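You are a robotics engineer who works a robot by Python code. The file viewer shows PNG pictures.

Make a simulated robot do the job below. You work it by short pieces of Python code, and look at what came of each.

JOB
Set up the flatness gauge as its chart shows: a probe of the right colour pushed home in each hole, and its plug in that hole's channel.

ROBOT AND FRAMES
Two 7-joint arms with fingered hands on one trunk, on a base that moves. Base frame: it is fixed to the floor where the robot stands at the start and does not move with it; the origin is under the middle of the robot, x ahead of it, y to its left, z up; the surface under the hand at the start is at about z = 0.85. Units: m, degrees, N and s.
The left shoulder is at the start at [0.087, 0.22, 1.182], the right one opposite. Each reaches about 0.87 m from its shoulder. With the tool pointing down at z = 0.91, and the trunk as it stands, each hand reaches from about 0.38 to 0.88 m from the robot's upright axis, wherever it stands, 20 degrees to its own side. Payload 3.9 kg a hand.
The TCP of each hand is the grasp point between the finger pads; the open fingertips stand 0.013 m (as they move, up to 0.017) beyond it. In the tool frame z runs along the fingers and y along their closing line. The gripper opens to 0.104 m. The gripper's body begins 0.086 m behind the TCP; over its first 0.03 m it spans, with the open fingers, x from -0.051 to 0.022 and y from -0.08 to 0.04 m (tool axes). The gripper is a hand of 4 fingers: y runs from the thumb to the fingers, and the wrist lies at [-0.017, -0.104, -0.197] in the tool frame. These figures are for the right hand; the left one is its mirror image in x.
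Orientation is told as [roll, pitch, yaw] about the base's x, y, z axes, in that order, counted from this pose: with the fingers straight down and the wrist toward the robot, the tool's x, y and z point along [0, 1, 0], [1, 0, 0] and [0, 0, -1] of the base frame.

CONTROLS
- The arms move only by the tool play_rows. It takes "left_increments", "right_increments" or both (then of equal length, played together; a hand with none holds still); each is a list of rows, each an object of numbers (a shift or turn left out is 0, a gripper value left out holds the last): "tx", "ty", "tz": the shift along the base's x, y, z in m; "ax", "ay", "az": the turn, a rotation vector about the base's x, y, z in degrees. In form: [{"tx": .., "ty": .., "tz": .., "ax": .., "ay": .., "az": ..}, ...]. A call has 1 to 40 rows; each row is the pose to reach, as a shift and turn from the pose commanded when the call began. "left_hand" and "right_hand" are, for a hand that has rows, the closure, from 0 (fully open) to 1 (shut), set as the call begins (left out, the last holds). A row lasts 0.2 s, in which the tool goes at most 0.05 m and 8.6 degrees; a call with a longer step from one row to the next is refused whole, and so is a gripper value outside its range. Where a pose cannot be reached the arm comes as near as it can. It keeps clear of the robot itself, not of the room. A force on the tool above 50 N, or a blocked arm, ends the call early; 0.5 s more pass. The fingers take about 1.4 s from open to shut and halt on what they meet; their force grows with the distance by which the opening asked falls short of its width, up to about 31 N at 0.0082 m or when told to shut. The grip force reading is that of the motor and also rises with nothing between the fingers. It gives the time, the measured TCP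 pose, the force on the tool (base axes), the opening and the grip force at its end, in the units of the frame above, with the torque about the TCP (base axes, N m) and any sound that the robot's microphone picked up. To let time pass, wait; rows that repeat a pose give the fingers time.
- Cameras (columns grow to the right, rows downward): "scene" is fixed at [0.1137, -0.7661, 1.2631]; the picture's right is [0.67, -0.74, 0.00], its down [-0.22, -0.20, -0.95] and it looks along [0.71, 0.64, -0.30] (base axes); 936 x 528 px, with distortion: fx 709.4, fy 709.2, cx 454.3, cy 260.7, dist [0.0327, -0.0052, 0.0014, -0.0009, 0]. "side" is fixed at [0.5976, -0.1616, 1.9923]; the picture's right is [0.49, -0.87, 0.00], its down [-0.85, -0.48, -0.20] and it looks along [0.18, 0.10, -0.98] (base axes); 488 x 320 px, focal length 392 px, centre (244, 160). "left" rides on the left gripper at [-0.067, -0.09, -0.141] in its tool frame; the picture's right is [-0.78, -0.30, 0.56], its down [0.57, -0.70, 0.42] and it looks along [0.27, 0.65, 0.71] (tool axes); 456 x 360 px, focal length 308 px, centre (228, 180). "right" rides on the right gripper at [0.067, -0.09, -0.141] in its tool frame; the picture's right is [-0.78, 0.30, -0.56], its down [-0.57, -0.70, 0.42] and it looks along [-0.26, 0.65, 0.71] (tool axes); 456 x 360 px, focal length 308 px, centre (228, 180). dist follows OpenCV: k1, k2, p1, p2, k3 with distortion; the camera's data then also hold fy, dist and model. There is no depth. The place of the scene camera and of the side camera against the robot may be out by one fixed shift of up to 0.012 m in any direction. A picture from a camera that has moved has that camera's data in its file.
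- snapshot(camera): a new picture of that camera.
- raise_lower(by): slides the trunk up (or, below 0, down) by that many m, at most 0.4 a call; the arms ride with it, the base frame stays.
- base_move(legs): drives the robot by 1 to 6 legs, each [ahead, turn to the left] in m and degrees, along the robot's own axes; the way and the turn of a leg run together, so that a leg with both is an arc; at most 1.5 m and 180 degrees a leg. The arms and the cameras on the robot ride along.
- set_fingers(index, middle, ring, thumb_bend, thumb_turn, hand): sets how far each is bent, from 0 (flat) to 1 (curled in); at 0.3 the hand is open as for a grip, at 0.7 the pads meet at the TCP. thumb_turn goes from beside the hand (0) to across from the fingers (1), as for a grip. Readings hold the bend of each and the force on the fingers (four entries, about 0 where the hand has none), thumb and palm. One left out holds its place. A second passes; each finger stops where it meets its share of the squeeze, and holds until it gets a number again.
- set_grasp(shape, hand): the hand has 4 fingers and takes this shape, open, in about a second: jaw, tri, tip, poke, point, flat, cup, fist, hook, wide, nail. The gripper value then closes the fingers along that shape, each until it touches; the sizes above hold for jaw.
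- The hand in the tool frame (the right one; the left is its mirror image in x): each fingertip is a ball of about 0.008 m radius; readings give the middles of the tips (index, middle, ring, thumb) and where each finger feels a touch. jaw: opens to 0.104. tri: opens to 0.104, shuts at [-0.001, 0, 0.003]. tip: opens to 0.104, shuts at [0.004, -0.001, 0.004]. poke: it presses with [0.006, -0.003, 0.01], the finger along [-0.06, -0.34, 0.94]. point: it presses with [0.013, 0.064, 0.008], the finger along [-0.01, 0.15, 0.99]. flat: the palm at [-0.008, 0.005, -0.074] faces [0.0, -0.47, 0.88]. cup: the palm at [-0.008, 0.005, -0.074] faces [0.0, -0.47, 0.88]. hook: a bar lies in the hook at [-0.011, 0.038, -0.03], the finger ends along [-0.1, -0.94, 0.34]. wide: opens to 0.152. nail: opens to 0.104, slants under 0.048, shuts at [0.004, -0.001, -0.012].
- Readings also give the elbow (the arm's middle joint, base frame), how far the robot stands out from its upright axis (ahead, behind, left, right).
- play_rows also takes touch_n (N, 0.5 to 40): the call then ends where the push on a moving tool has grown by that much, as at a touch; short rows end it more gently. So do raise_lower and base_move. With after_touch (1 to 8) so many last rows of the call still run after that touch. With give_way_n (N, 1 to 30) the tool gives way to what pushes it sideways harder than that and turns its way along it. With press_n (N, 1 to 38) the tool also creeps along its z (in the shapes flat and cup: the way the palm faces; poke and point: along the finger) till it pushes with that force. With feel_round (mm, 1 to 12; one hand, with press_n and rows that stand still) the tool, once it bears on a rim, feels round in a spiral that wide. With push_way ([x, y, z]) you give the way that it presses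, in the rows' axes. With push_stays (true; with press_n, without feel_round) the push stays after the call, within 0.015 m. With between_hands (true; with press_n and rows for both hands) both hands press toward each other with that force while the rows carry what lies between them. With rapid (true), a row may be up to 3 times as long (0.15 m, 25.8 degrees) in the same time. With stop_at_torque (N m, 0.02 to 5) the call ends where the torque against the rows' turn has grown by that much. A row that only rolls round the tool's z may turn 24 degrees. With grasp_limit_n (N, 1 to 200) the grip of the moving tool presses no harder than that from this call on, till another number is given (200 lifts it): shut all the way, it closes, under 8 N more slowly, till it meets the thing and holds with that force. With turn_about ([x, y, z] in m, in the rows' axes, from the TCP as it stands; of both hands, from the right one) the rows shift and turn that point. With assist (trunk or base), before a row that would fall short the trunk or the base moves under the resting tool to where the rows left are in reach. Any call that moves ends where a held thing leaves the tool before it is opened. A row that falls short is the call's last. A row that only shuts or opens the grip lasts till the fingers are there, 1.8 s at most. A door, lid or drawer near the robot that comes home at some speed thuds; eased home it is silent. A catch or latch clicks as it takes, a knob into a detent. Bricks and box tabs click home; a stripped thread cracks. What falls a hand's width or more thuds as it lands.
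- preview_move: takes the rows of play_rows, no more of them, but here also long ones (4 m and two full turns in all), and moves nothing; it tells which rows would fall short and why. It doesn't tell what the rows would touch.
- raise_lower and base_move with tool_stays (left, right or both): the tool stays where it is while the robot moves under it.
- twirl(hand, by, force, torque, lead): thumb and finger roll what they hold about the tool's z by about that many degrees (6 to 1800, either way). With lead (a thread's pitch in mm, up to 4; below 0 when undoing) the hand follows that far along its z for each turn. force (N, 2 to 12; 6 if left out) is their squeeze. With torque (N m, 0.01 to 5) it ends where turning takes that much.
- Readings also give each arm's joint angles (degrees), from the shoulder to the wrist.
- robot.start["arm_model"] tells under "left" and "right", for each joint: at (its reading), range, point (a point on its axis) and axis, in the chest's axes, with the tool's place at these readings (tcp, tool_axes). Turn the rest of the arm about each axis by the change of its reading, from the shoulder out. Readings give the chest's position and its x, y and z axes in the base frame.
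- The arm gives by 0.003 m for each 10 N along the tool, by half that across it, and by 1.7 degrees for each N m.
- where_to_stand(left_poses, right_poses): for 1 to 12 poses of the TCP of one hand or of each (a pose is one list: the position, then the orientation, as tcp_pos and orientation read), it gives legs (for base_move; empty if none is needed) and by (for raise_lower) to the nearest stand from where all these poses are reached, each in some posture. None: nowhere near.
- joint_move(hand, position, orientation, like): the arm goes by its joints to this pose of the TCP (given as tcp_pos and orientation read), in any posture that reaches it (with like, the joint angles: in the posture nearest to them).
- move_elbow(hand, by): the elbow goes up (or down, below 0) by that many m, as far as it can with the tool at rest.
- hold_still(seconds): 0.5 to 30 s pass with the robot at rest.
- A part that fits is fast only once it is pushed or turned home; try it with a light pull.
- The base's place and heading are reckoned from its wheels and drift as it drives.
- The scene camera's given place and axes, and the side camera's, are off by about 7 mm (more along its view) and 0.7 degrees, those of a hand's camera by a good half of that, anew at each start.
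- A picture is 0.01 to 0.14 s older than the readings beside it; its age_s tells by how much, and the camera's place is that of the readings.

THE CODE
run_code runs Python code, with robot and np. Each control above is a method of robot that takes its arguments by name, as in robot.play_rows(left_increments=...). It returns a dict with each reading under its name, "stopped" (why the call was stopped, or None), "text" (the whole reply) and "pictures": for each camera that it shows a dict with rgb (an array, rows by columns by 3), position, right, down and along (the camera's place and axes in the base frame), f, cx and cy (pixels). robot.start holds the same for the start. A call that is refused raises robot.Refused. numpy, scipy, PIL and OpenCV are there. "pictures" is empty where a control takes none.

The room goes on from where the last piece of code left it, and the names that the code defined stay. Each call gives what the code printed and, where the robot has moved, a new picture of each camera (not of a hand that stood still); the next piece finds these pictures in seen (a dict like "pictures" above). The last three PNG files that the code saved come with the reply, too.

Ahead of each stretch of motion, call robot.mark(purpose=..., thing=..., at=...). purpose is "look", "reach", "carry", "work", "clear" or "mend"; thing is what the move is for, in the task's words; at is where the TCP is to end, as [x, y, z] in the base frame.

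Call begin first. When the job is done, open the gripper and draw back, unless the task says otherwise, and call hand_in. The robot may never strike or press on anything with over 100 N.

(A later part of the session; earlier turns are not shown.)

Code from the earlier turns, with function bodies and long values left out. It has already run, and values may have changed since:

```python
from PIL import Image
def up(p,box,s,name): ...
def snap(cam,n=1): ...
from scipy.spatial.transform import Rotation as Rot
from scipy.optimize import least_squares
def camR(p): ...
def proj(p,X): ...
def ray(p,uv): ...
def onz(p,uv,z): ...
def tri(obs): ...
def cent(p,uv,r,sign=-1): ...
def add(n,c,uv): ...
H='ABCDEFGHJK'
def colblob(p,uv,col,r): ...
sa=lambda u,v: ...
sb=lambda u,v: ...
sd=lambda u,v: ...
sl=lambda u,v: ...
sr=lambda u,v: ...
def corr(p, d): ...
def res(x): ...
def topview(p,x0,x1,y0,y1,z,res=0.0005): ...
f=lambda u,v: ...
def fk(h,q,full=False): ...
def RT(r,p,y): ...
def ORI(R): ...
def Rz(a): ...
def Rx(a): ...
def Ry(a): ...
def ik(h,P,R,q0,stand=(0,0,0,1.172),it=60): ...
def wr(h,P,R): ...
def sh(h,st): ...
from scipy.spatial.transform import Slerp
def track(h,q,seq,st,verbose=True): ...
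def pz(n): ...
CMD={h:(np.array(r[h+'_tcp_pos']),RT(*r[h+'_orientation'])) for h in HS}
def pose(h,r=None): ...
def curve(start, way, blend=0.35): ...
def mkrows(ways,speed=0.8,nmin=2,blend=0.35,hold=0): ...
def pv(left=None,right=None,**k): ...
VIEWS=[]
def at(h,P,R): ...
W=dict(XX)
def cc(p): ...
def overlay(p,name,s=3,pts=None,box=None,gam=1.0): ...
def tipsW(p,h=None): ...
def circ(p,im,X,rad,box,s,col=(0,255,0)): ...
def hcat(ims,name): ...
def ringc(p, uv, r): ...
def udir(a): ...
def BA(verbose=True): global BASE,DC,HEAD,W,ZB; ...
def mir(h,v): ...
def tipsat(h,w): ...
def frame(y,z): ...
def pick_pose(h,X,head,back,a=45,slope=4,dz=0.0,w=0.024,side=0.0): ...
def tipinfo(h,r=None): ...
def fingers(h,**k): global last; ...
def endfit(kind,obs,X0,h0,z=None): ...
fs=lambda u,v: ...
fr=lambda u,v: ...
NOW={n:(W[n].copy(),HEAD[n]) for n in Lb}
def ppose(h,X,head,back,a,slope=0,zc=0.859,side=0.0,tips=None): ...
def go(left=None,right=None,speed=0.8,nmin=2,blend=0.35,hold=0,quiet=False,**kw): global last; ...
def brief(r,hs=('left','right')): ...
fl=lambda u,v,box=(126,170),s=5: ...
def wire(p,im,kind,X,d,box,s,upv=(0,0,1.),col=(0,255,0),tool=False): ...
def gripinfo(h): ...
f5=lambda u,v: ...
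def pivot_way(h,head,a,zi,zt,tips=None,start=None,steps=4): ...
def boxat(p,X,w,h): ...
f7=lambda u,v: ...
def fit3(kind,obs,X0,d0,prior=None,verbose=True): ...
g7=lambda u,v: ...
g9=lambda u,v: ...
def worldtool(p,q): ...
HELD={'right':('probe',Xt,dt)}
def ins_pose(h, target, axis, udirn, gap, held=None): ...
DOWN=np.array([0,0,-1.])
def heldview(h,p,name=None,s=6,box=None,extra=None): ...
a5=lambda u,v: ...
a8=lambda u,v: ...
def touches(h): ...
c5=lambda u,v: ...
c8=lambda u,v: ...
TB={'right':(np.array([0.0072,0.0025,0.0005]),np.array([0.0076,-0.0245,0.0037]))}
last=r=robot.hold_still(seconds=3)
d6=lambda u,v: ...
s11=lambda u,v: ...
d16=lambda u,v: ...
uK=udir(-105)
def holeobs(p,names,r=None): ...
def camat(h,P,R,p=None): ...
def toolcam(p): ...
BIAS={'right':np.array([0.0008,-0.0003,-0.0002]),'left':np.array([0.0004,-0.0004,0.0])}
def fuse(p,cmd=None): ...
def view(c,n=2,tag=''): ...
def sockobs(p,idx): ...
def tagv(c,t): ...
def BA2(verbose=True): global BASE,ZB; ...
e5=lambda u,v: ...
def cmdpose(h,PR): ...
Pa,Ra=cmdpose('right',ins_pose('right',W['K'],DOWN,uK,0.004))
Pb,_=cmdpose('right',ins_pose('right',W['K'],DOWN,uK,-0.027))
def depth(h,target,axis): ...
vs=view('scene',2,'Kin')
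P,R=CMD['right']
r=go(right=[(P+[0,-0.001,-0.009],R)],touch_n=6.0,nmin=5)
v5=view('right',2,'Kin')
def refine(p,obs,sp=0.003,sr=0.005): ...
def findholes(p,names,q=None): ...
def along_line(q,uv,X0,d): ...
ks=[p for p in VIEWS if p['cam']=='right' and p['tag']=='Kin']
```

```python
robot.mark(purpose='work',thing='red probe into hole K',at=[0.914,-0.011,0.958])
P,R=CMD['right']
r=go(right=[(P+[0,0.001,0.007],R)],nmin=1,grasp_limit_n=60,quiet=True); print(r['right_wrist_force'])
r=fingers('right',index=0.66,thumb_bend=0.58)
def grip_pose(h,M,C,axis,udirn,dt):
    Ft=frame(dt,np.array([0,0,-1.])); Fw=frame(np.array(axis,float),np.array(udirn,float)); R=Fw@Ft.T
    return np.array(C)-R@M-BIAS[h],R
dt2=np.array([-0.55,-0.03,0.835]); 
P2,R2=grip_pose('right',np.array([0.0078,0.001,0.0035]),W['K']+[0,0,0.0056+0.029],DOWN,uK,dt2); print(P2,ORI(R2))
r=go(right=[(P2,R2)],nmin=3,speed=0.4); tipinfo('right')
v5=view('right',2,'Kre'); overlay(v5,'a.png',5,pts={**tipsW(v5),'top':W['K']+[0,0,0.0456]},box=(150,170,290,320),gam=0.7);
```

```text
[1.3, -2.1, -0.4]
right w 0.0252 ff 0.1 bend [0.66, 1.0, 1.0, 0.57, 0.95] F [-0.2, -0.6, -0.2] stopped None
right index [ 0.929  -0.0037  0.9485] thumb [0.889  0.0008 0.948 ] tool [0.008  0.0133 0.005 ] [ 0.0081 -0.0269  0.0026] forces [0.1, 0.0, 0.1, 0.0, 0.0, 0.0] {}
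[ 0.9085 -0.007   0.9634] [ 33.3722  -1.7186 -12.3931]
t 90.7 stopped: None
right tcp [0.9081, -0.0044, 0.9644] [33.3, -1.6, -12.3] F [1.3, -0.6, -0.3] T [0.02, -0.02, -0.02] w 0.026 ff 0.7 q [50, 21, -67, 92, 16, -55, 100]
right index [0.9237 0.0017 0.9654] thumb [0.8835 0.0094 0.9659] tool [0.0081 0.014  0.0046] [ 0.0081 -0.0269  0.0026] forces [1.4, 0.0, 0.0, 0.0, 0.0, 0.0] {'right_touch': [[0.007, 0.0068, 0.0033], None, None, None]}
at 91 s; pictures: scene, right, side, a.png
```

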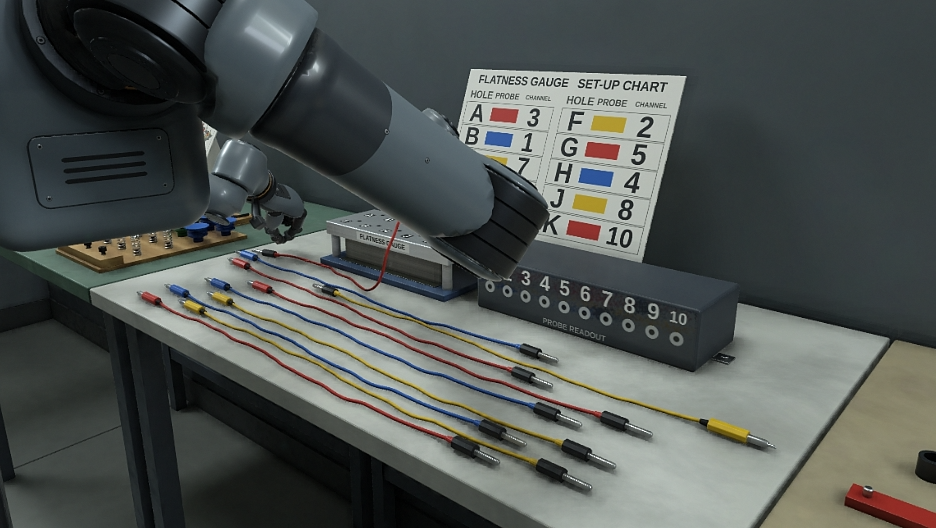

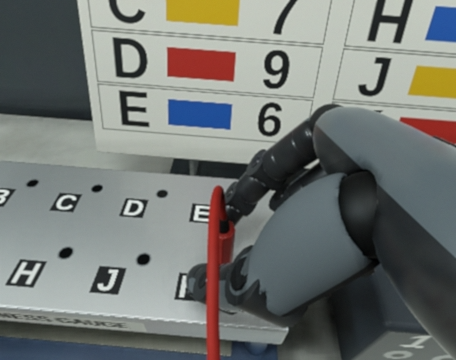

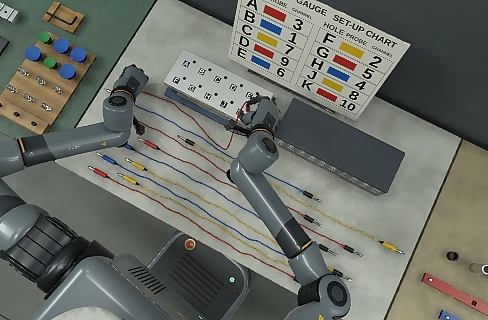

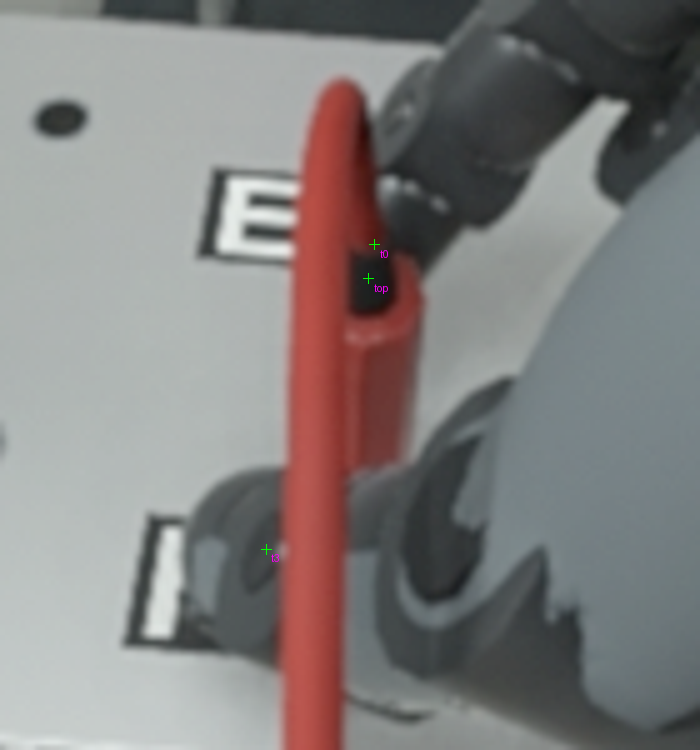

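```python
r=fingers('right',index=0.76,thumb_bend=0.725); gripinfo('right')
```

```text
right w 0.0088 ff 16.2 bend [0.63, 1.0, 1.0, 0.7, 0.98] F [-2.3, 0.4, -0.4] stopped None
right index [0.9237 0.0013 0.9664] thumb [0.901  0.0038 0.9663] tool [0.0082 0.0153 0.0046] [ 0.0065 -0.0074  0.0028] forces [14.0, 0.0, 0.0, 0.0, 18.0, 0.0] {'right_touch': [[0.0068, 0.0114, 0.0039], None, None, [0.0066, -0.0014, 0.0022]]}
right pinch centre [0.0074 0.0039 0.0037] line [0.0744 0.9941 0.0788] contacts [([-1.4, -3.9, -0.7], 16), ([0.1, 6.0, -0.6], 11)]
at 92 s; pictures: scene, right, side
```

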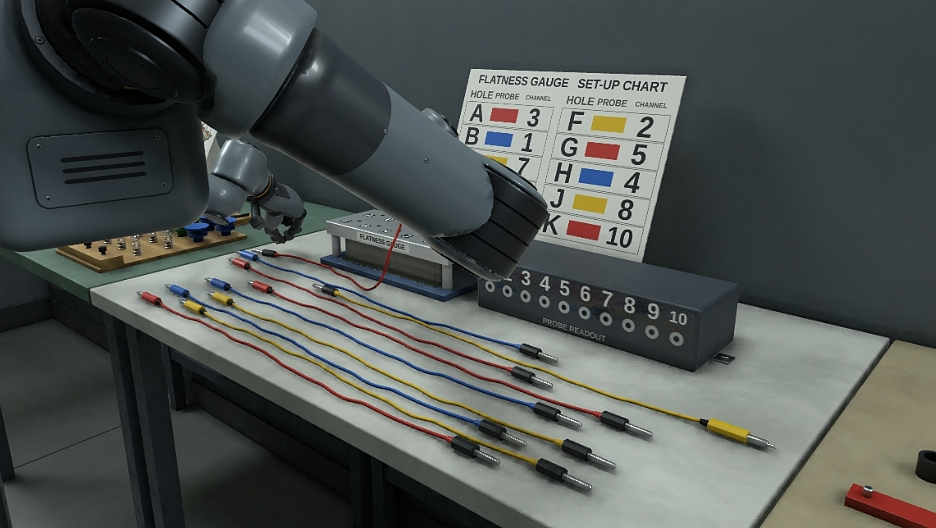

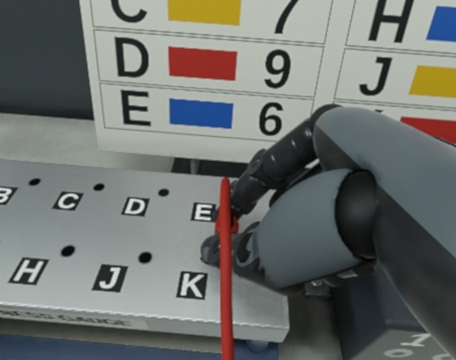

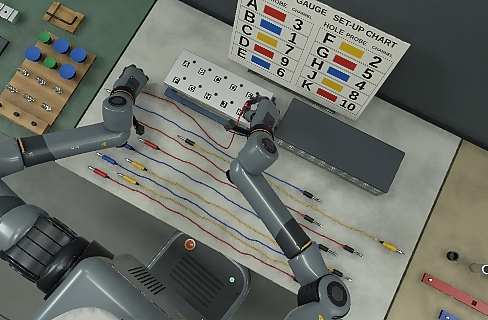

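```python
P,R=CMD['right']; P=P+[-0.003,0.0005,0]
for dz in (0.008,0.013,0.018,0.022):
    r=go(right=[(P-[0,0,dz],R)],nmin=2,quiet=True)
    ex=[l for l in r['text'].split('\n') if 'sound' in l or 'click' in l]
    print(dz,r['right_tcp_pos'],r['right_wrist_force'],r['right_finger forces'],r['stopped'],ex)
    p=view('right',1,'push')
    if r['right_wrist_force'][2]>13 or ex: break
ps=[p for p in VIEWS if p['tag']=='push']
hcat([overlay(p,None,4,pts={str(h):W['K']+[0,0,h/1000] for h in (40,46)},box=(185,180,265,300),gam=0.7) for p in ps],'a.png')
```

```text
0.008 [0.9036, -0.0012, 0.9628] [-1.5, 1.5, 9.1] [16.1, 0.1, 0.0, 0.1, 18.1, 0.0] None []
0.013 [0.9037, -0.0027, 0.9584] [-1.5, 1.0, 9.1] [15.8, 0.1, 0.1, 0.0, 18.1, 0.0] None []
0.018 [0.9024, -0.0034, 0.9565] [-2.6, 1.8, 14.7] [16.8, 0.1, 0.1, 0.0, 19.3, 0.0] None []
at 94 s; pictures: scene, right, side, a.png
```

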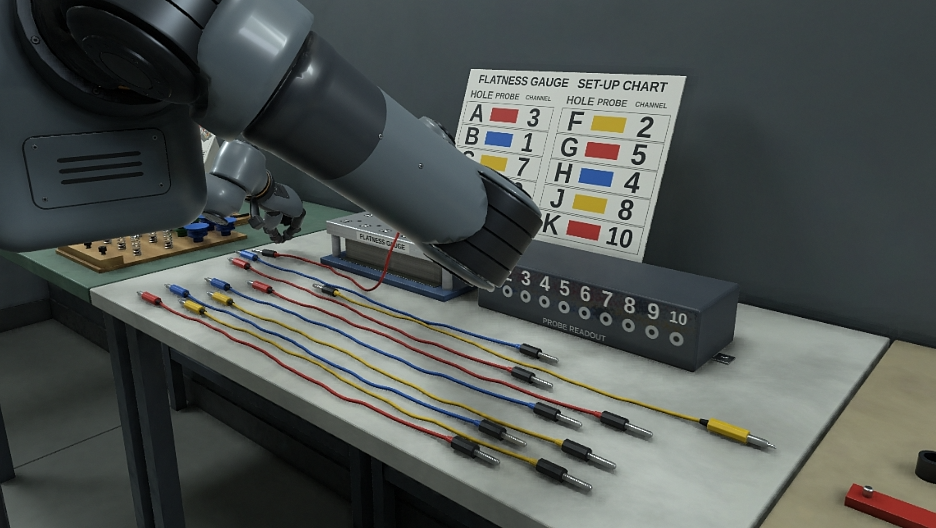

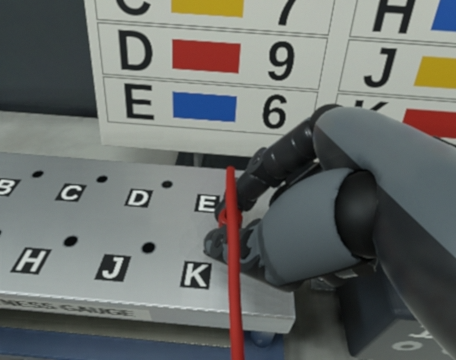

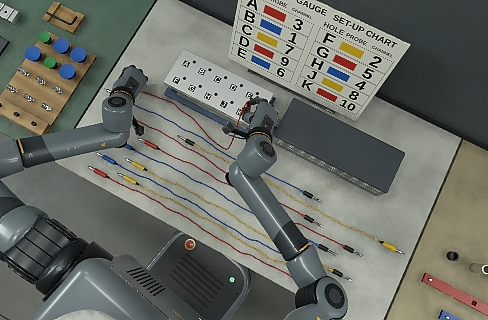

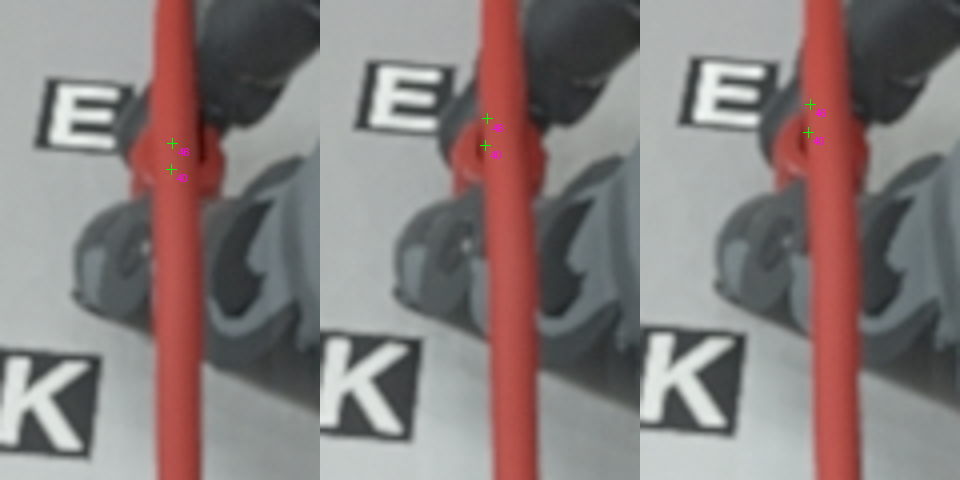

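```python
Pm,_=pose('right'); P,R=CMD['right']
robot.mark(purpose='work',thing='red probe in hole K',at=[0.903,-0.004,0.961])
r=go(right=[(np.array([P[0]-0.001,P[1],Pm[2]+0.0055]),R)],nmin=2,quiet=True); print('pull',r['right_wrist_force'],r['right_tcp_pos'])
robot.mark(purpose='clear',thing='red probe in hole K',at=[0.72,-0.50,1.2])
r=fingers('right',index=0.62,thumb_bend=0.60)
P,R=CMD['right']
Pn,Rn=ppose('right',np.array([0.72,-0.50,0]),-89,0,35,zc=1.2,tips=TB['right'])
wy=[(P+[-0.005,-0.03,0.025],R),(P+[-0.04,-0.16,0.12],R),(Pn,Rn)]
pv(right=wy)
r=go(right=wy)
r=fingers('left',index=0.73,thumb_bend=0.50)
vl=view('left',2,'plug1'); vs=view('scene',3,'Kdone')
im=overlay(vs,None,8,pts={str(h):W['K']+[0,0,h/1000] for h in (0,40)},box=(405,170,485,255),gam=0.8)
hcat([im,overlay(vl,None,4,pts={},box=(190,150,390,360),gam=0.7)],'a.png')
```

```text
pull [-0.2, 4.1, 0.6] [0.9031, -0.0036, 0.959]
right w 0.0261 ff 1.0 bend [0.61, 1.0, 1.0, 0.6, 0.96] F [0.7, 0.6, 0.2] stopped None
right index [0.9254 0.0001 0.9652] thumb [0.8855 0.0083 0.9641] tool [0.0084 0.0186 0.0035] [ 0.008  -0.0222  0.0032] forces [0.8, 0.0, 0.0, 0.0, 0.1, 0.1] {'right_touch': [[0.0074, 0.0118, 0.0029], None, None, None]}
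rows 17
every row is in reach
right fingertips at the last pose, as now bent (base frame): [[0.748, -0.501, 1.196], [0.729, -0.481, 1.259], [0.727, -0.494, 1.274], [0.708, -0.499, 1.201]]
t 100.1 stopped: None
right tcp [0.7311, -0.5048, 1.207] [-35.1, 6.1, -2.2] F [-1.4, 0.1, 0.2] T [0.0, 0.03, 0.02] w 0.0261 ff 0.1 q [56, 103, -43, 136, 64, -84, 33]
left w 0.0225 ff 0.1 bend [0.73, 1.0, 1.0, 0.57, 0.94] F [-0.4, 0.0, -0.2] stopped None
left index [0.8307 0.3596 0.8845] thumb [0.7932 0.3649 0.8815] tool [-0.0067  0.0022  0.0004] [-0.0084 -0.0357  0.003 ] forces [0.0, 0.1, 0.0, 0.0, 0.1, 0.1] {}
at 101 s; pictures: scene, right, left, side, a.png
```

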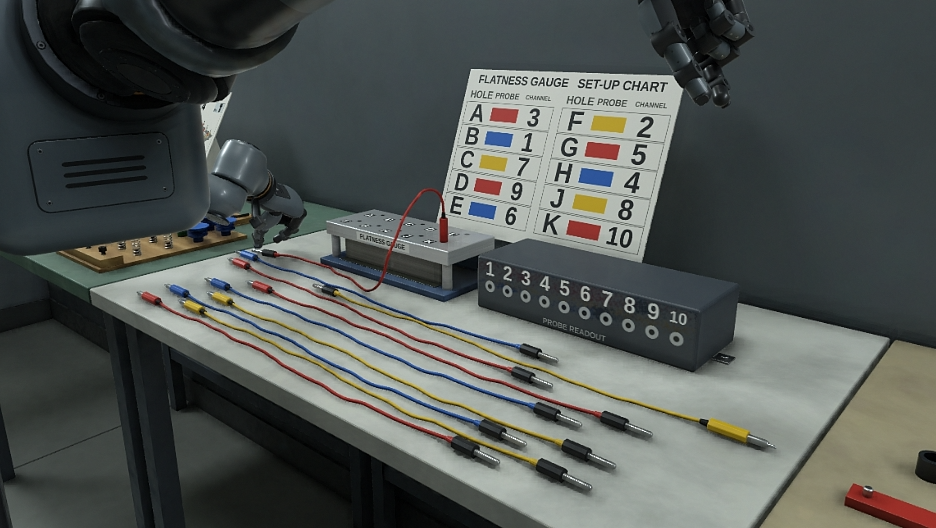

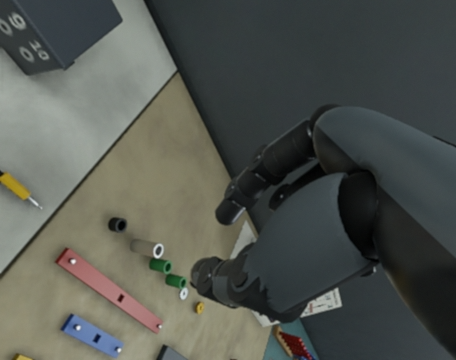

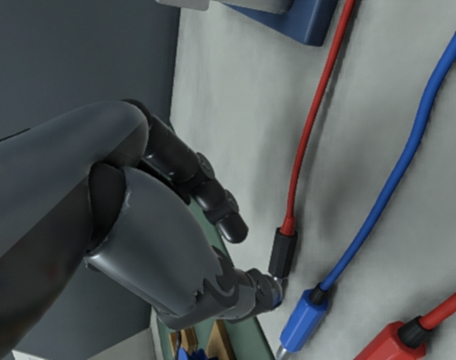

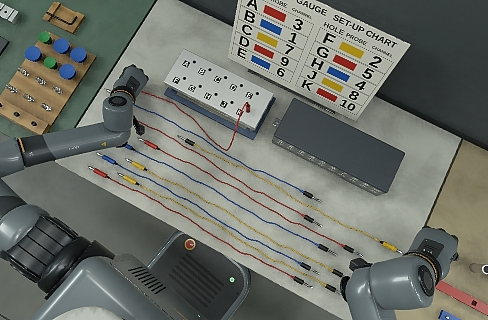

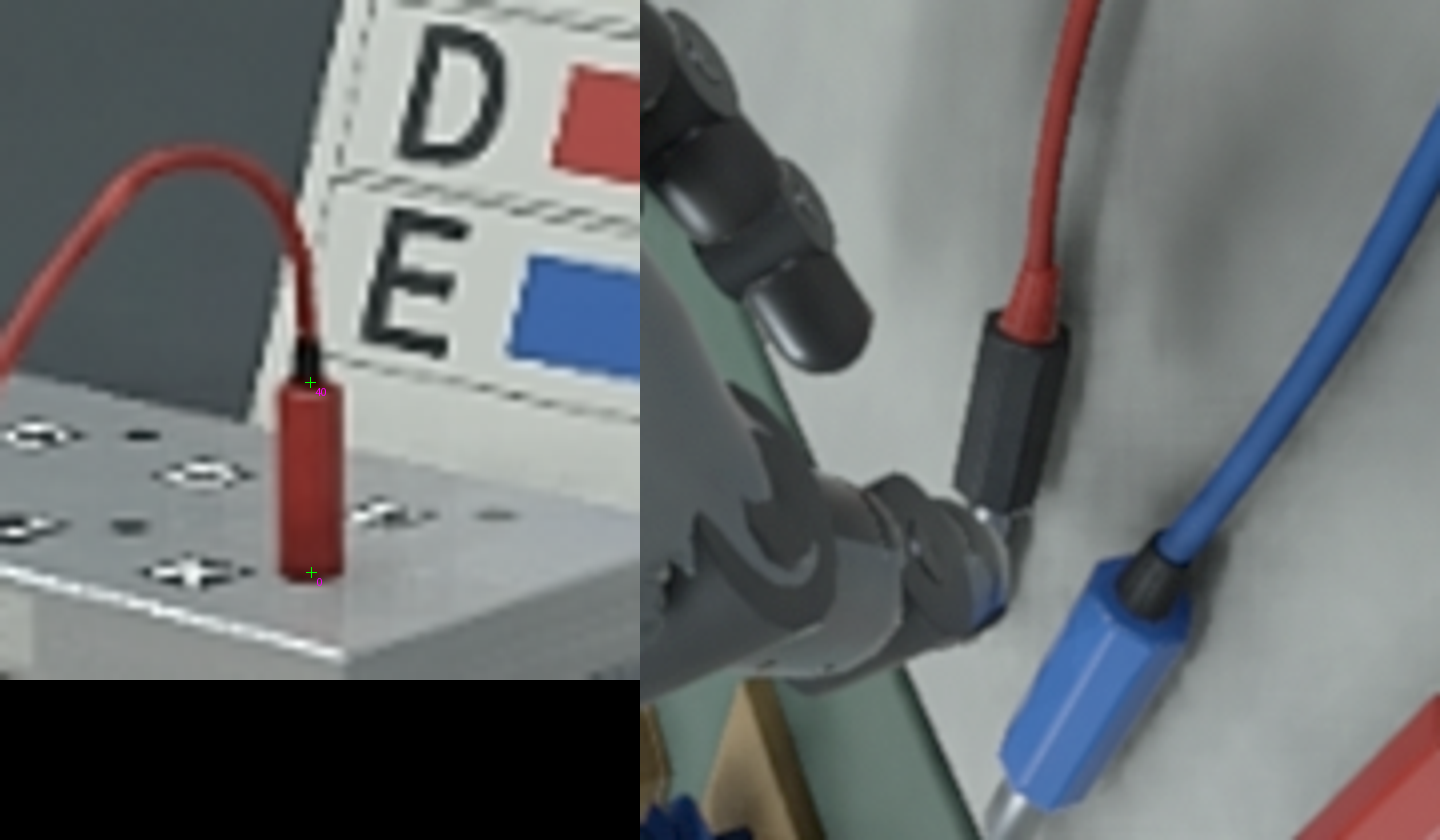

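```python
k4=lambda u,v:(190+(u-640)/4,150+v/4)
ZP=0.8562
NOW['1L']=endfit('plug',[(vl,'rear',k4(1028,330)),(vl,'boot',k4(1043,266)),(vl,'front',k4(992,493))],[0.82,0.37],92,z=ZP)
print(endfit('probe',[(vl,'rear',k4(1140,605)),(vl,'boot',k4(1173,548)),(vl,'front',k4(1042,772))],W['2L'],92))
TB['left']=(np.array([-0.0070,0.0028,0.0005]),np.array([-0.0080,-0.0235,0.0037]))
def pickpose(h,X,head,back,a=57,side=0.002): return cmdpose(h,ppose(h,X,head,back,a,zc=0.859,tips=TB[h],side=side))
P,R=pickpose('left',*NOW['1L'],0.004,a=58); print(P,ORI(R))
robot.mark(purpose='reach',thing='plug of the red probe',at=list(P))
r=go(left=[(P+[0,0,0.025],R),(P+[0,0,0.009],R)],speed=0.6,quiet=True)
vl=view('left',2,'plug2'); box=(176,190,296,330); im=overlay(vl,None,5,pts=tipsW(vl),box=box,gam=0.7); wire(vl,im,'plug',NOW['1L'][0],udir(NOW['1L'][1]),box,5); im.save('a.png'); brief(r,('left',)); tipinfo('left')
```

```text
plug [  0.8185   0.3694 105.1475] [ 0.   0.  -0.6  0.7  0.9 -0.8]
probe [ 0.7838  0.3859 91.7826] [ 0.3 -0.8 -0.8  1.   0.9 -0.3]
(array([0.7838, 0.3859, 0.8566]), np.float64(91.78263748058204))
[0.8299 0.3721 0.8654] [58.0963  5.5166 19.8815]
t 103.3 stopped: None
left tcp [0.8295, 0.3734, 0.8751] [58.3, 5.5, 19.7] F [0.4, -0.1, 0.5] T [0.02, -0.05, 0.0] w 0.0226 ff 0.1 q [8, 56, -38, 96, -5, -97, 43]
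left index [0.8321 0.371  0.869 ] thumb [0.7959 0.3594 0.8698] tool [-0.0067  0.0022  0.0004] [-0.0084 -0.0357  0.003 ] forces [0.1, 0.1, 0.0, 0.1, 0.0, 0.1] {}
at 103 s; pictures: scene, left, side, a.png
```

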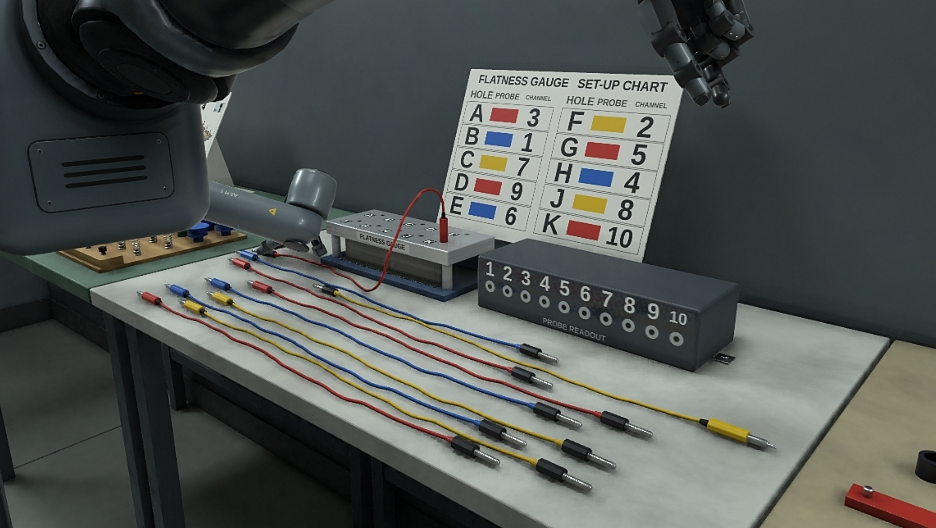

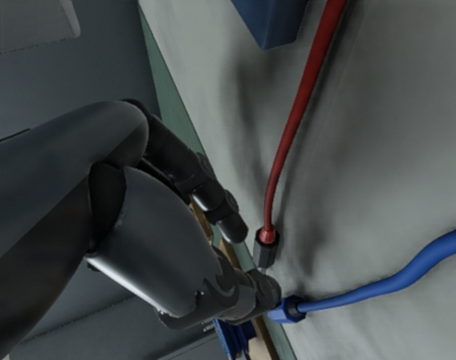

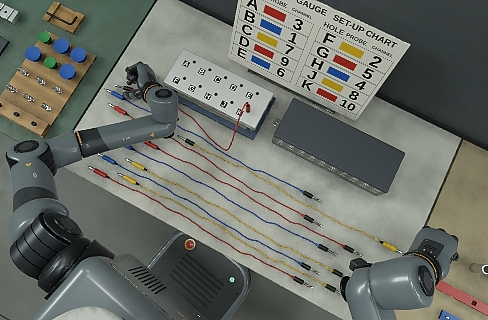

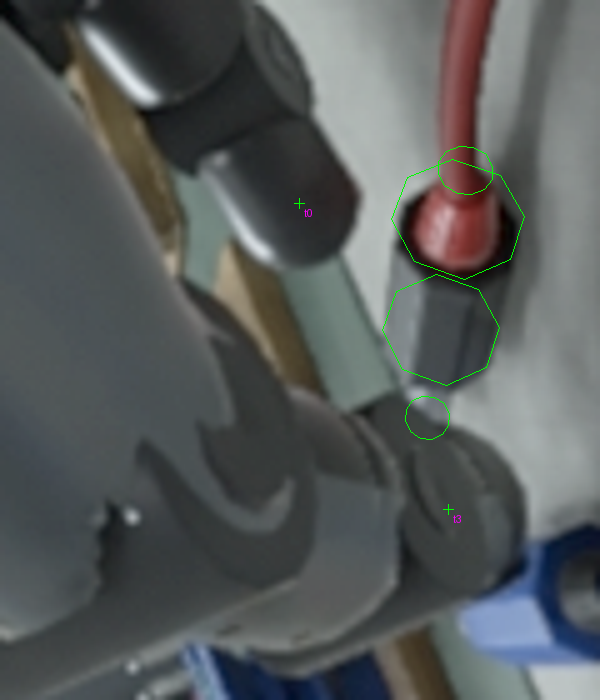

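```python
r=go(left=[(P-[0,0,0.003],R)],touch_n=2.0,nmin=4,grasp_limit_n=40,quiet=True); print(r['stopped']); tipinfo('left'); touches('left')
r=fingers('left',thumb_bend=0.64); gripinfo('left'); touches('left')
P,R=CMD['left']
robot.mark(purpose='carry',thing='plug of the red probe to channel 10',at=[0.86,-0.42,0.89])
r=go(left=[(P+[0,0,0.014],R)],nmin=2); gripinfo('left'); print(r['left_finger forces'])
vl=view('left',2,'plug3'); overlay(vl,'a.png',6,pts=tipsW(vl),box=(190,190,290,320),gam=0.7);
```

```text
stopped in row 4 (left hand): the force on the tool changed by as much as was asked; the commanded pose now lies on the row's line, as far along as the tool got
left index [0.8315 0.3676 0.8586] thumb [0.7964 0.3584 0.8589] tool [-0.0074  0.0004 -0.0013] [-0.0084 -0.0357  0.003 ] forces [0.1, 0.0, 0.1, 0.0, 0.0, 0.1] {}
left touch world []
left w 0.0091 ff 15.9 bend [0.71, 1.0, 1.0, 0.63, 0.96] F [-1.6, -0.5, 4.5] stopped None
left index [0.8358 0.3724 0.8586] thumb [0.8131 0.3657 0.8591] tool [-0.0068  0.0071  0.0012] [-0.0076 -0.0165  0.0033] forces [19.3, 0.1, 0.1, 0.0, 13.7, 0.0] {'left_touch': [[-0.0089, 0.0041, 0.0044], None, None, [-0.0085, -0.0114, 0.0034]]}
left pinch centre [-0.0072 -0.0047  0.0022] line [ 0.0337  0.9955 -0.0886] contacts [([-2.1, -3.0, 3.2], 47), ([-0.9, 5.1, 0.1], 13)]
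left touch world [[0.8322, 0.3728, 0.8555], None, None, [0.8179, 0.367, 0.8578]]
t 107.2 stopped: None
left tcp [0.8295, 0.3721, 0.878] [58.2, 5.5, 19.6] F [-1.4, 0.4, 0.4] T [-0.01, 0.0, 0.0] w 0.0095 ff 11.7 q [8, 56, -38, 96, -5, -97, 43]
left pinch centre [-0.008  -0.0025  0.0017] line [0.     0.9986 0.0532] contacts [([-0.7, -4.6, -0.1], 9), ([0.1, 5.9, 0.9], 6)]
[11.8, 0.0, 0.1, 0.1, 11.9, 0.0]
at 107 s; pictures: scene, left, side, a.png
```

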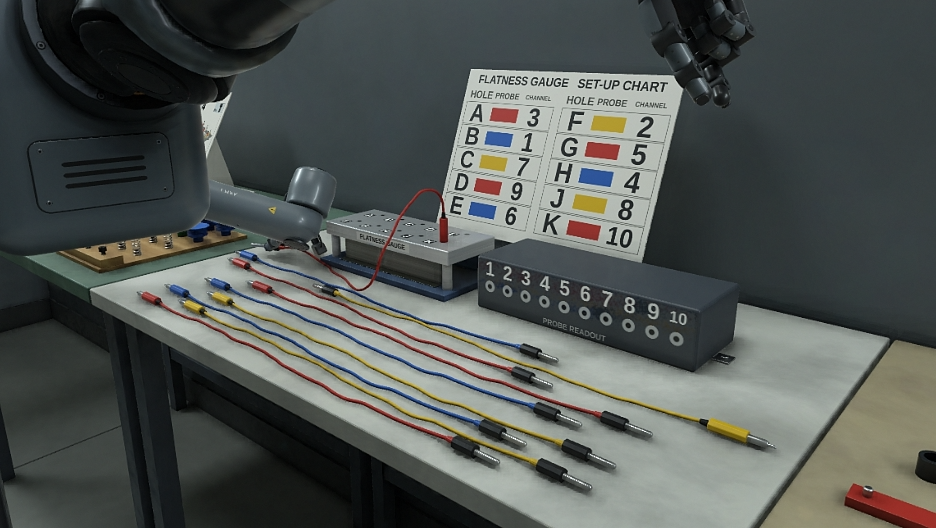

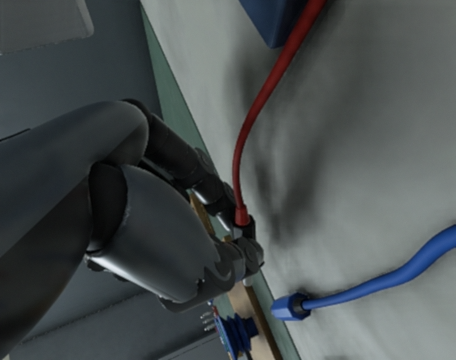

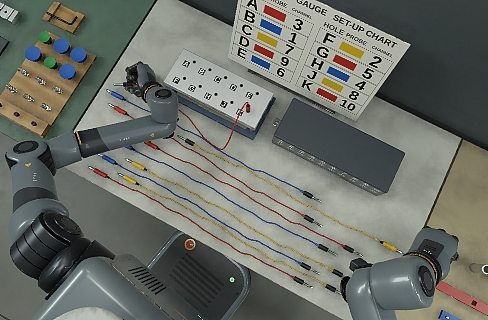

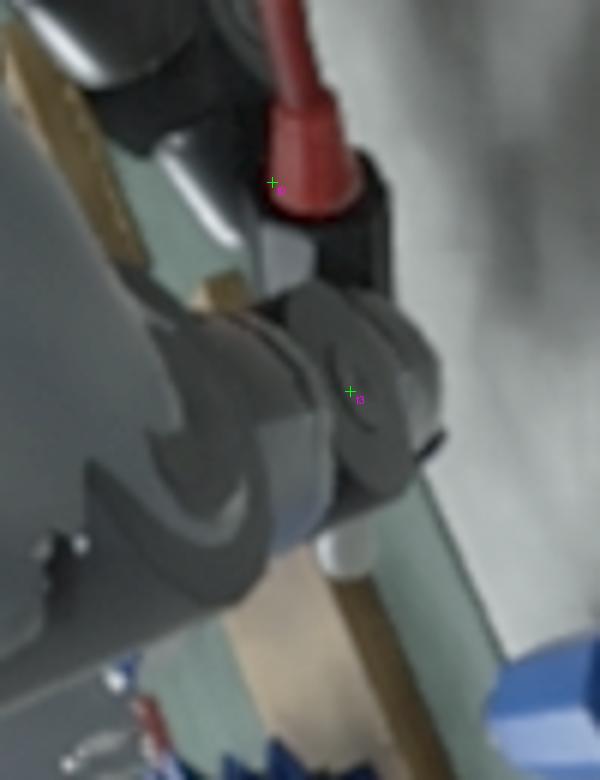

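```python
def held_from_cam(h,p,kind,feat,extra=[],sp=0.0008):
    t=np.array(last[h+'_fingertips']); M=t[3]+0.53*(t[0]-t[3]); tc=toolcam(p)
    d0=mir(h,[-0.53,0,0.85]); off=mir(h,[0.85,0,0.53])*0.0012
    X,d=fit3(kind,[(tc,k,uv,s) for k,uv,s in feat]+extra,M,d0,prior=(M+off,sp))
    print('pinch along %.1f'%(1000*(M-X)@d),'off',np.round(1000*((M-X)-d*((M-X)@d)),1),'tilt %.1f'%np.degrees(np.arctan2(d[2],abs(d[0]))))
    HELD[h]=(kind,X,d); return X,d
m6=lambda u,v:(190+u/6,190+v/6)
held_from_cam('left',vl,'plug',[('rear',m6(316,190),.7),('boot',m6(303,104),1),('tip',m6(345,553),.7)])
SAX=udir(0.96); UP=np.array([0,0,1.])
def udr(roll): return Rot.from_rotvec(SAX*np.radians(roll)).as_matrix()@UP   # + leans the hand to the right (-y)
P,R=cmdpose('left',ins_pose('left',W['s10'],SAX,udr(-5),0.015)); print(P,ORI(R))
for nm,v in dict(cam=[-0.067,-0.09,-0.141],wrist=[0.017,-0.104,-0.197],ringPIP=[0.035,0.018,-0.031]).items(): print(nm,P+R@np.array(v))
Pl,Rl=CMD['left']; Rm=Slerp([0,1],Rot.from_matrix([Rl,R]))([0.08,0.3,0.65,0.95]).as_matrix()
way=[(Pl+[-0.02,-0.005,0.06],Rm[0]),(np.array([0.75,0.25,1.05]),Rm[1]),(np.array([0.73,-0.05,1.07]),Rm[2]),(np.array([0.77,-0.33,0.98]),Rm[3]),(P+[-0.02,0.005,0.015],R),(P,R)]
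pv(left=way,speed=0.75)
```

```text
plug [-0.0076 -0.0023  0.0048] [ 0.5388 -0.1788  0.8232] [-0.6 -0.4  0.6  0.5  0.1  0.1  0.1  0.1 -0.1]
pinch along -2.8 off [ 1.1  0.1 -0.7] tilt 56.8
[ 0.8279 -0.4248  0.8985] [ 54.9387  10.1132 -99.5046]
cam [ 0.69   -0.3166  0.94  ]
wrist [ 0.6917 -0.3209  1.0419]
ringPIP [ 0.8185 -0.4495  0.9411]
rows 28
every row is in reach
left fingertips at the last pose, as now bent (base frame): [[0.823, -0.433, 0.888], [0.787, -0.419, 0.94], [0.794, -0.42, 0.958], [0.826, -0.409, 0.894]]
at 107 s; pictures: scene, side
```

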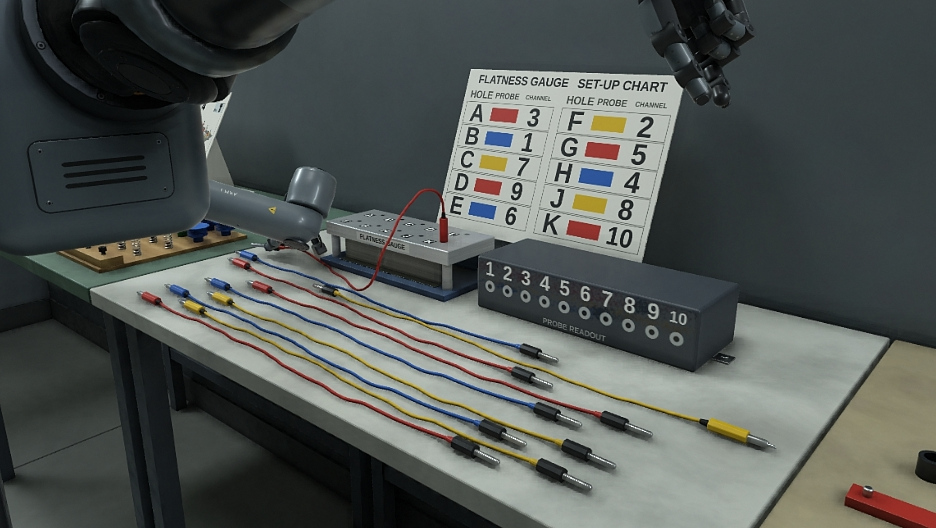

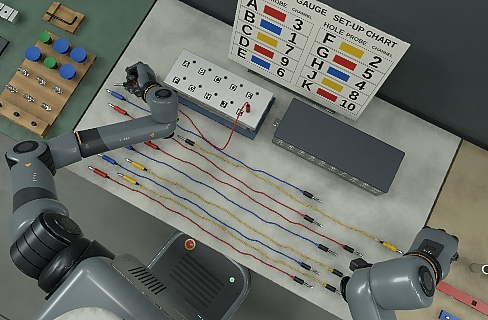

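```python
robot.mark(purpose='carry',thing='plug of the red probe to channel 10',at=list(P))
r=go(left=way,speed=0.75); gripinfo('left')
vl=view('left',2,'s10'); vs=view('scene',3,'s10'); vd=view('side',3,'s10')
def hv(h,p,s,box):
    kind,Xt,dt=HELD[h]; P,R=tagv(h,p['tag'])['pose']; X=P+R@Xt; d=R@dt
    if len(box)==2: box=boxat(p,X+d*0.025,*box)
    im=overlay(p,None,s,pts={k:v for k,v in W.items() if k in H or k[0]=='s'},box=box,gam=0.7); wire(p,im,kind,X,d,box,s,upv=R[:,1]); print('box',p['cam'],box,s); return im
hcat([hv('left',vl,5,(190,190,290,320)),hv('left',vs,8,(80,70)),hv('left',vd,12,(36,40))],'a.png')
```

```text
t 113.4 stopped: None
left tcp [0.8256, -0.4238, 0.897] [55.2, 10.3, -99.5] F [0.0, 0.1, 0.2] T [-0.01, 0.03, 0.01] w 0.0089 ff 11.4 q [56, -5, -80, 60, 0, -41, -4]
left pinch centre [-0.0082 -0.0023  0.0017] line [0.0124 0.9982 0.058 ] contacts [([-1.3, -3.6, 0.6], 23), ([-0.8, 6.3, 1.5], 13)]
box left (190, 190, 290, 320) 5
box scene (623, 313, 703, 383) 8
box side (350, 181, 386, 221) 12
at 114 s; pictures: scene, left, side, a.png
```

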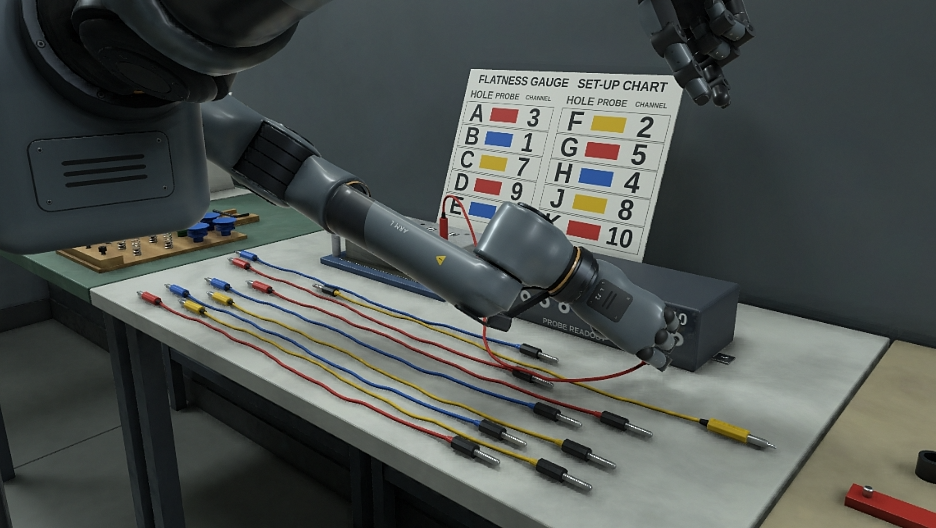

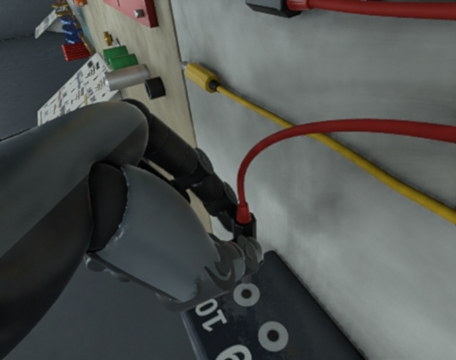

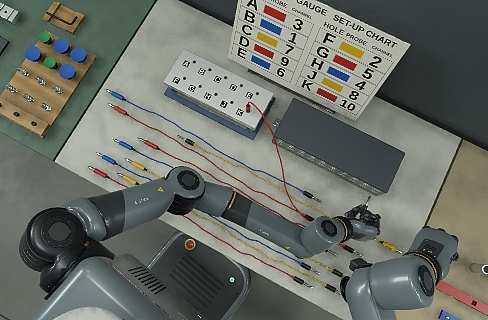

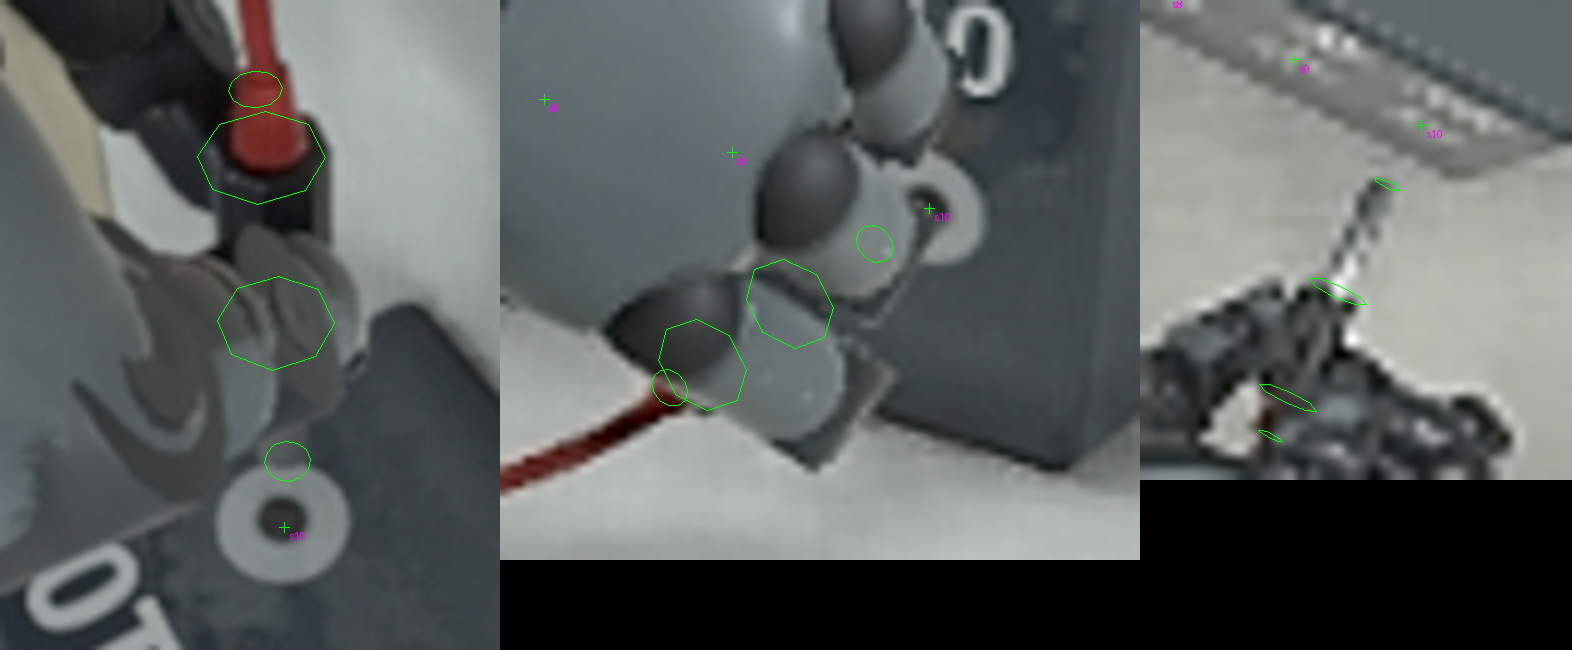

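```python
def zoom(p,box,s,lo=1,hi=99):
    a=p['rgb'][box[1]:box[3],box[0]:box[2]].astype(float); l,h_=np.percentile(a,lo),np.percentile(a,hi)
    im=Image.fromarray((((a-l)/(h_-l)).clip(0,1)**0.8*255).astype(np.uint8)); return im.resize((im.width*s,im.height*s),Image.BICUBIC)
vl=view('left',4,'s10')
hcat([zoom(vl,(225,200,275,310),7),zoom(vd,(358,186,382,212),24)],'a.png')
def findsock(p,idx):
    q=cc(p); out={}
    for i in idx:
        n='s%d'%i; z=(W[n]-q['position'])@q['along']; uv=proj(q,W[n])[0]
        c,a=ringc(p,uv,0.007*q['f']/z); out[n]=c
    print({n:np.round(c-proj(q,W[n])[0],1).tolist() for n,c in out.items()}); return out
so=findsock(vl,[9,10])
```

```text
{'s9': [-0.7, -2.0], 's10': [-0.4, -1.6]}
at 114 s; pictures: a.png
```

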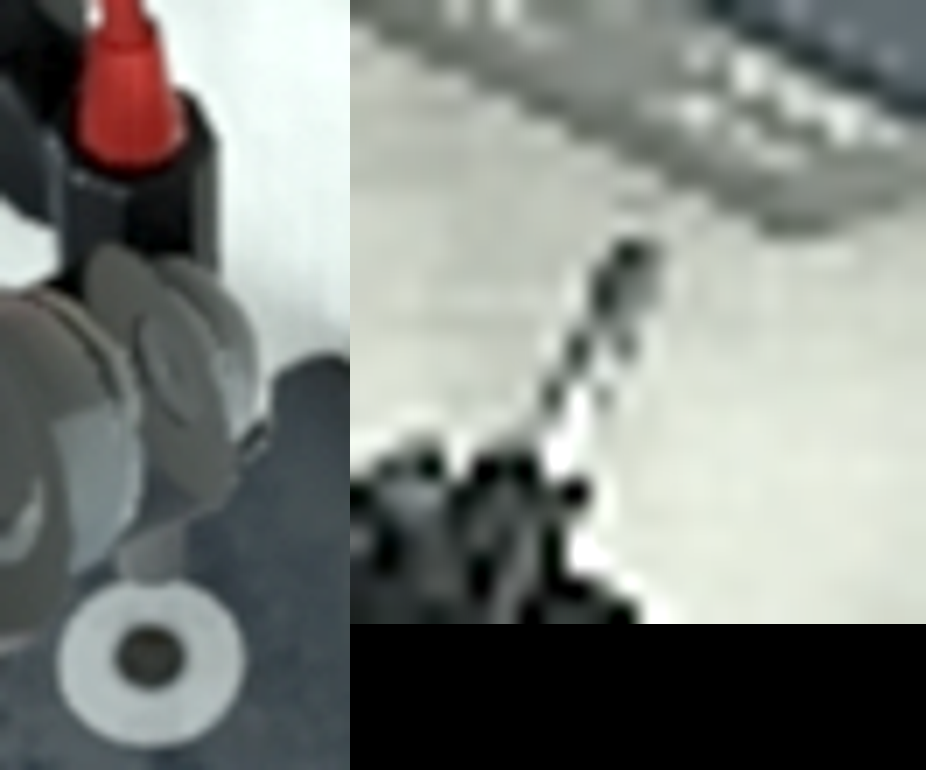

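```python
z7=lambda u,v:(225+u/7,200+v/7)
def truepose(p,obs,sp=0.001,sr=0.003):
    q=refine(p,obs,sp,sr); tc=toolcam(p); R=camR(q)@camR(tc).T; return q['position']-R@tc['position'],R
PT,RTt=truepose(vl,so); vl['obs'].update(so); print('true-cmd',PT-CMD['left'][0])
vv=dict(vl); vv['pose']=(PT,RTt); tsd=worldtool(vv,cc(vd))
held_from_cam('left',vl,'plug',[('rear',z7(134,143),.7),('boot',z7(126,32),1),('tip',z7(153,560),.7)],extra=[(tsd,'tip',(370,196.4),.5)])
def servo(h,PT,RTt,target,axis,u,gap):
    # commanded pose that puts the tip at the gap, given the true pose now
    P,R=ins_pose(h,target,axis,u,gap); Pc,Rc=CMD[h]
    return Pc+(P-PT),R@RTt.T@Rc
Pa,Ra=servo('left',PT,RTt,W['s10'],SAX,udr(-5),0.004); Pb,_=servo('left',PT,RTt,W['s10'],SAX,udr(-5),-0.02); print(Pa-CMD['left'][0],ORI(Ra))
OFF=PT-CMD['left'][0]
robot.mark(purpose='work',thing='plug of the red probe into channel 10',at=list(Pb+SAX*0.008))
r=go(left=[(Pa,Ra),(Pb,Ra)],touch_n=3.5,nmin=6,blend=0.02); gripinfo('left'); depth('left',W['s10'],SAX)
vl=view('left',2,'s10in'); vd=view('side',2,'s10in')
hcat([hv('left',vl,5,(190,190,290,320)),hv('left',vd,12,(36,40))],'a.png')
```

```text
refine [ 0.2  0.6 -0.6 -1.4  0.2 -0.2] res 0.3
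true-cmd [-0.0008  0.0018 -0.0008]
plug [-0.0089 -0.0023  0.0039] [ 0.5552 -0.1619  0.8158] [-0.5 -1.3  0.1  1.4  0.1  0.4  0.7  0.5  0.7  0.5 -0.4]
pinch along -1.4 off [ 1.6  0.4 -1. ] tilt 55.8
[ 0.014  -0.002   0.0014] [ 54.1895   8.184  -98.5206]
t 115.5 stopped: stopped in row 5 (left hand): the force on the tool changed by as much as was asked; the commanded pose now lies on the row's line, as far along as the tool got
left tcp [0.8528, -0.4259, 0.8989] [54.2, 8.2, -98.8] F [-1.6, 0.7, 0.2] T [0.03, 0.01, 0.01] w 0.0088 ff 11.4 q [62, -4, -85, 55, 4, -36, 3]
left pinch centre [-0.0086 -0.0018  0.0013] line [0.0476 0.9947 0.0908] contacts [([-1.2, -3.7, 1.0], 25), ([0.5, 5.1, 2.3], 19)]
tip in by 7.7 mm, off [ 0.  -1.3 -0.4]
box left (190, 190, 290, 320) 5
box side (354, 174, 390, 214) 12
at 116 s; pictures: scene, left, side, a.png
```

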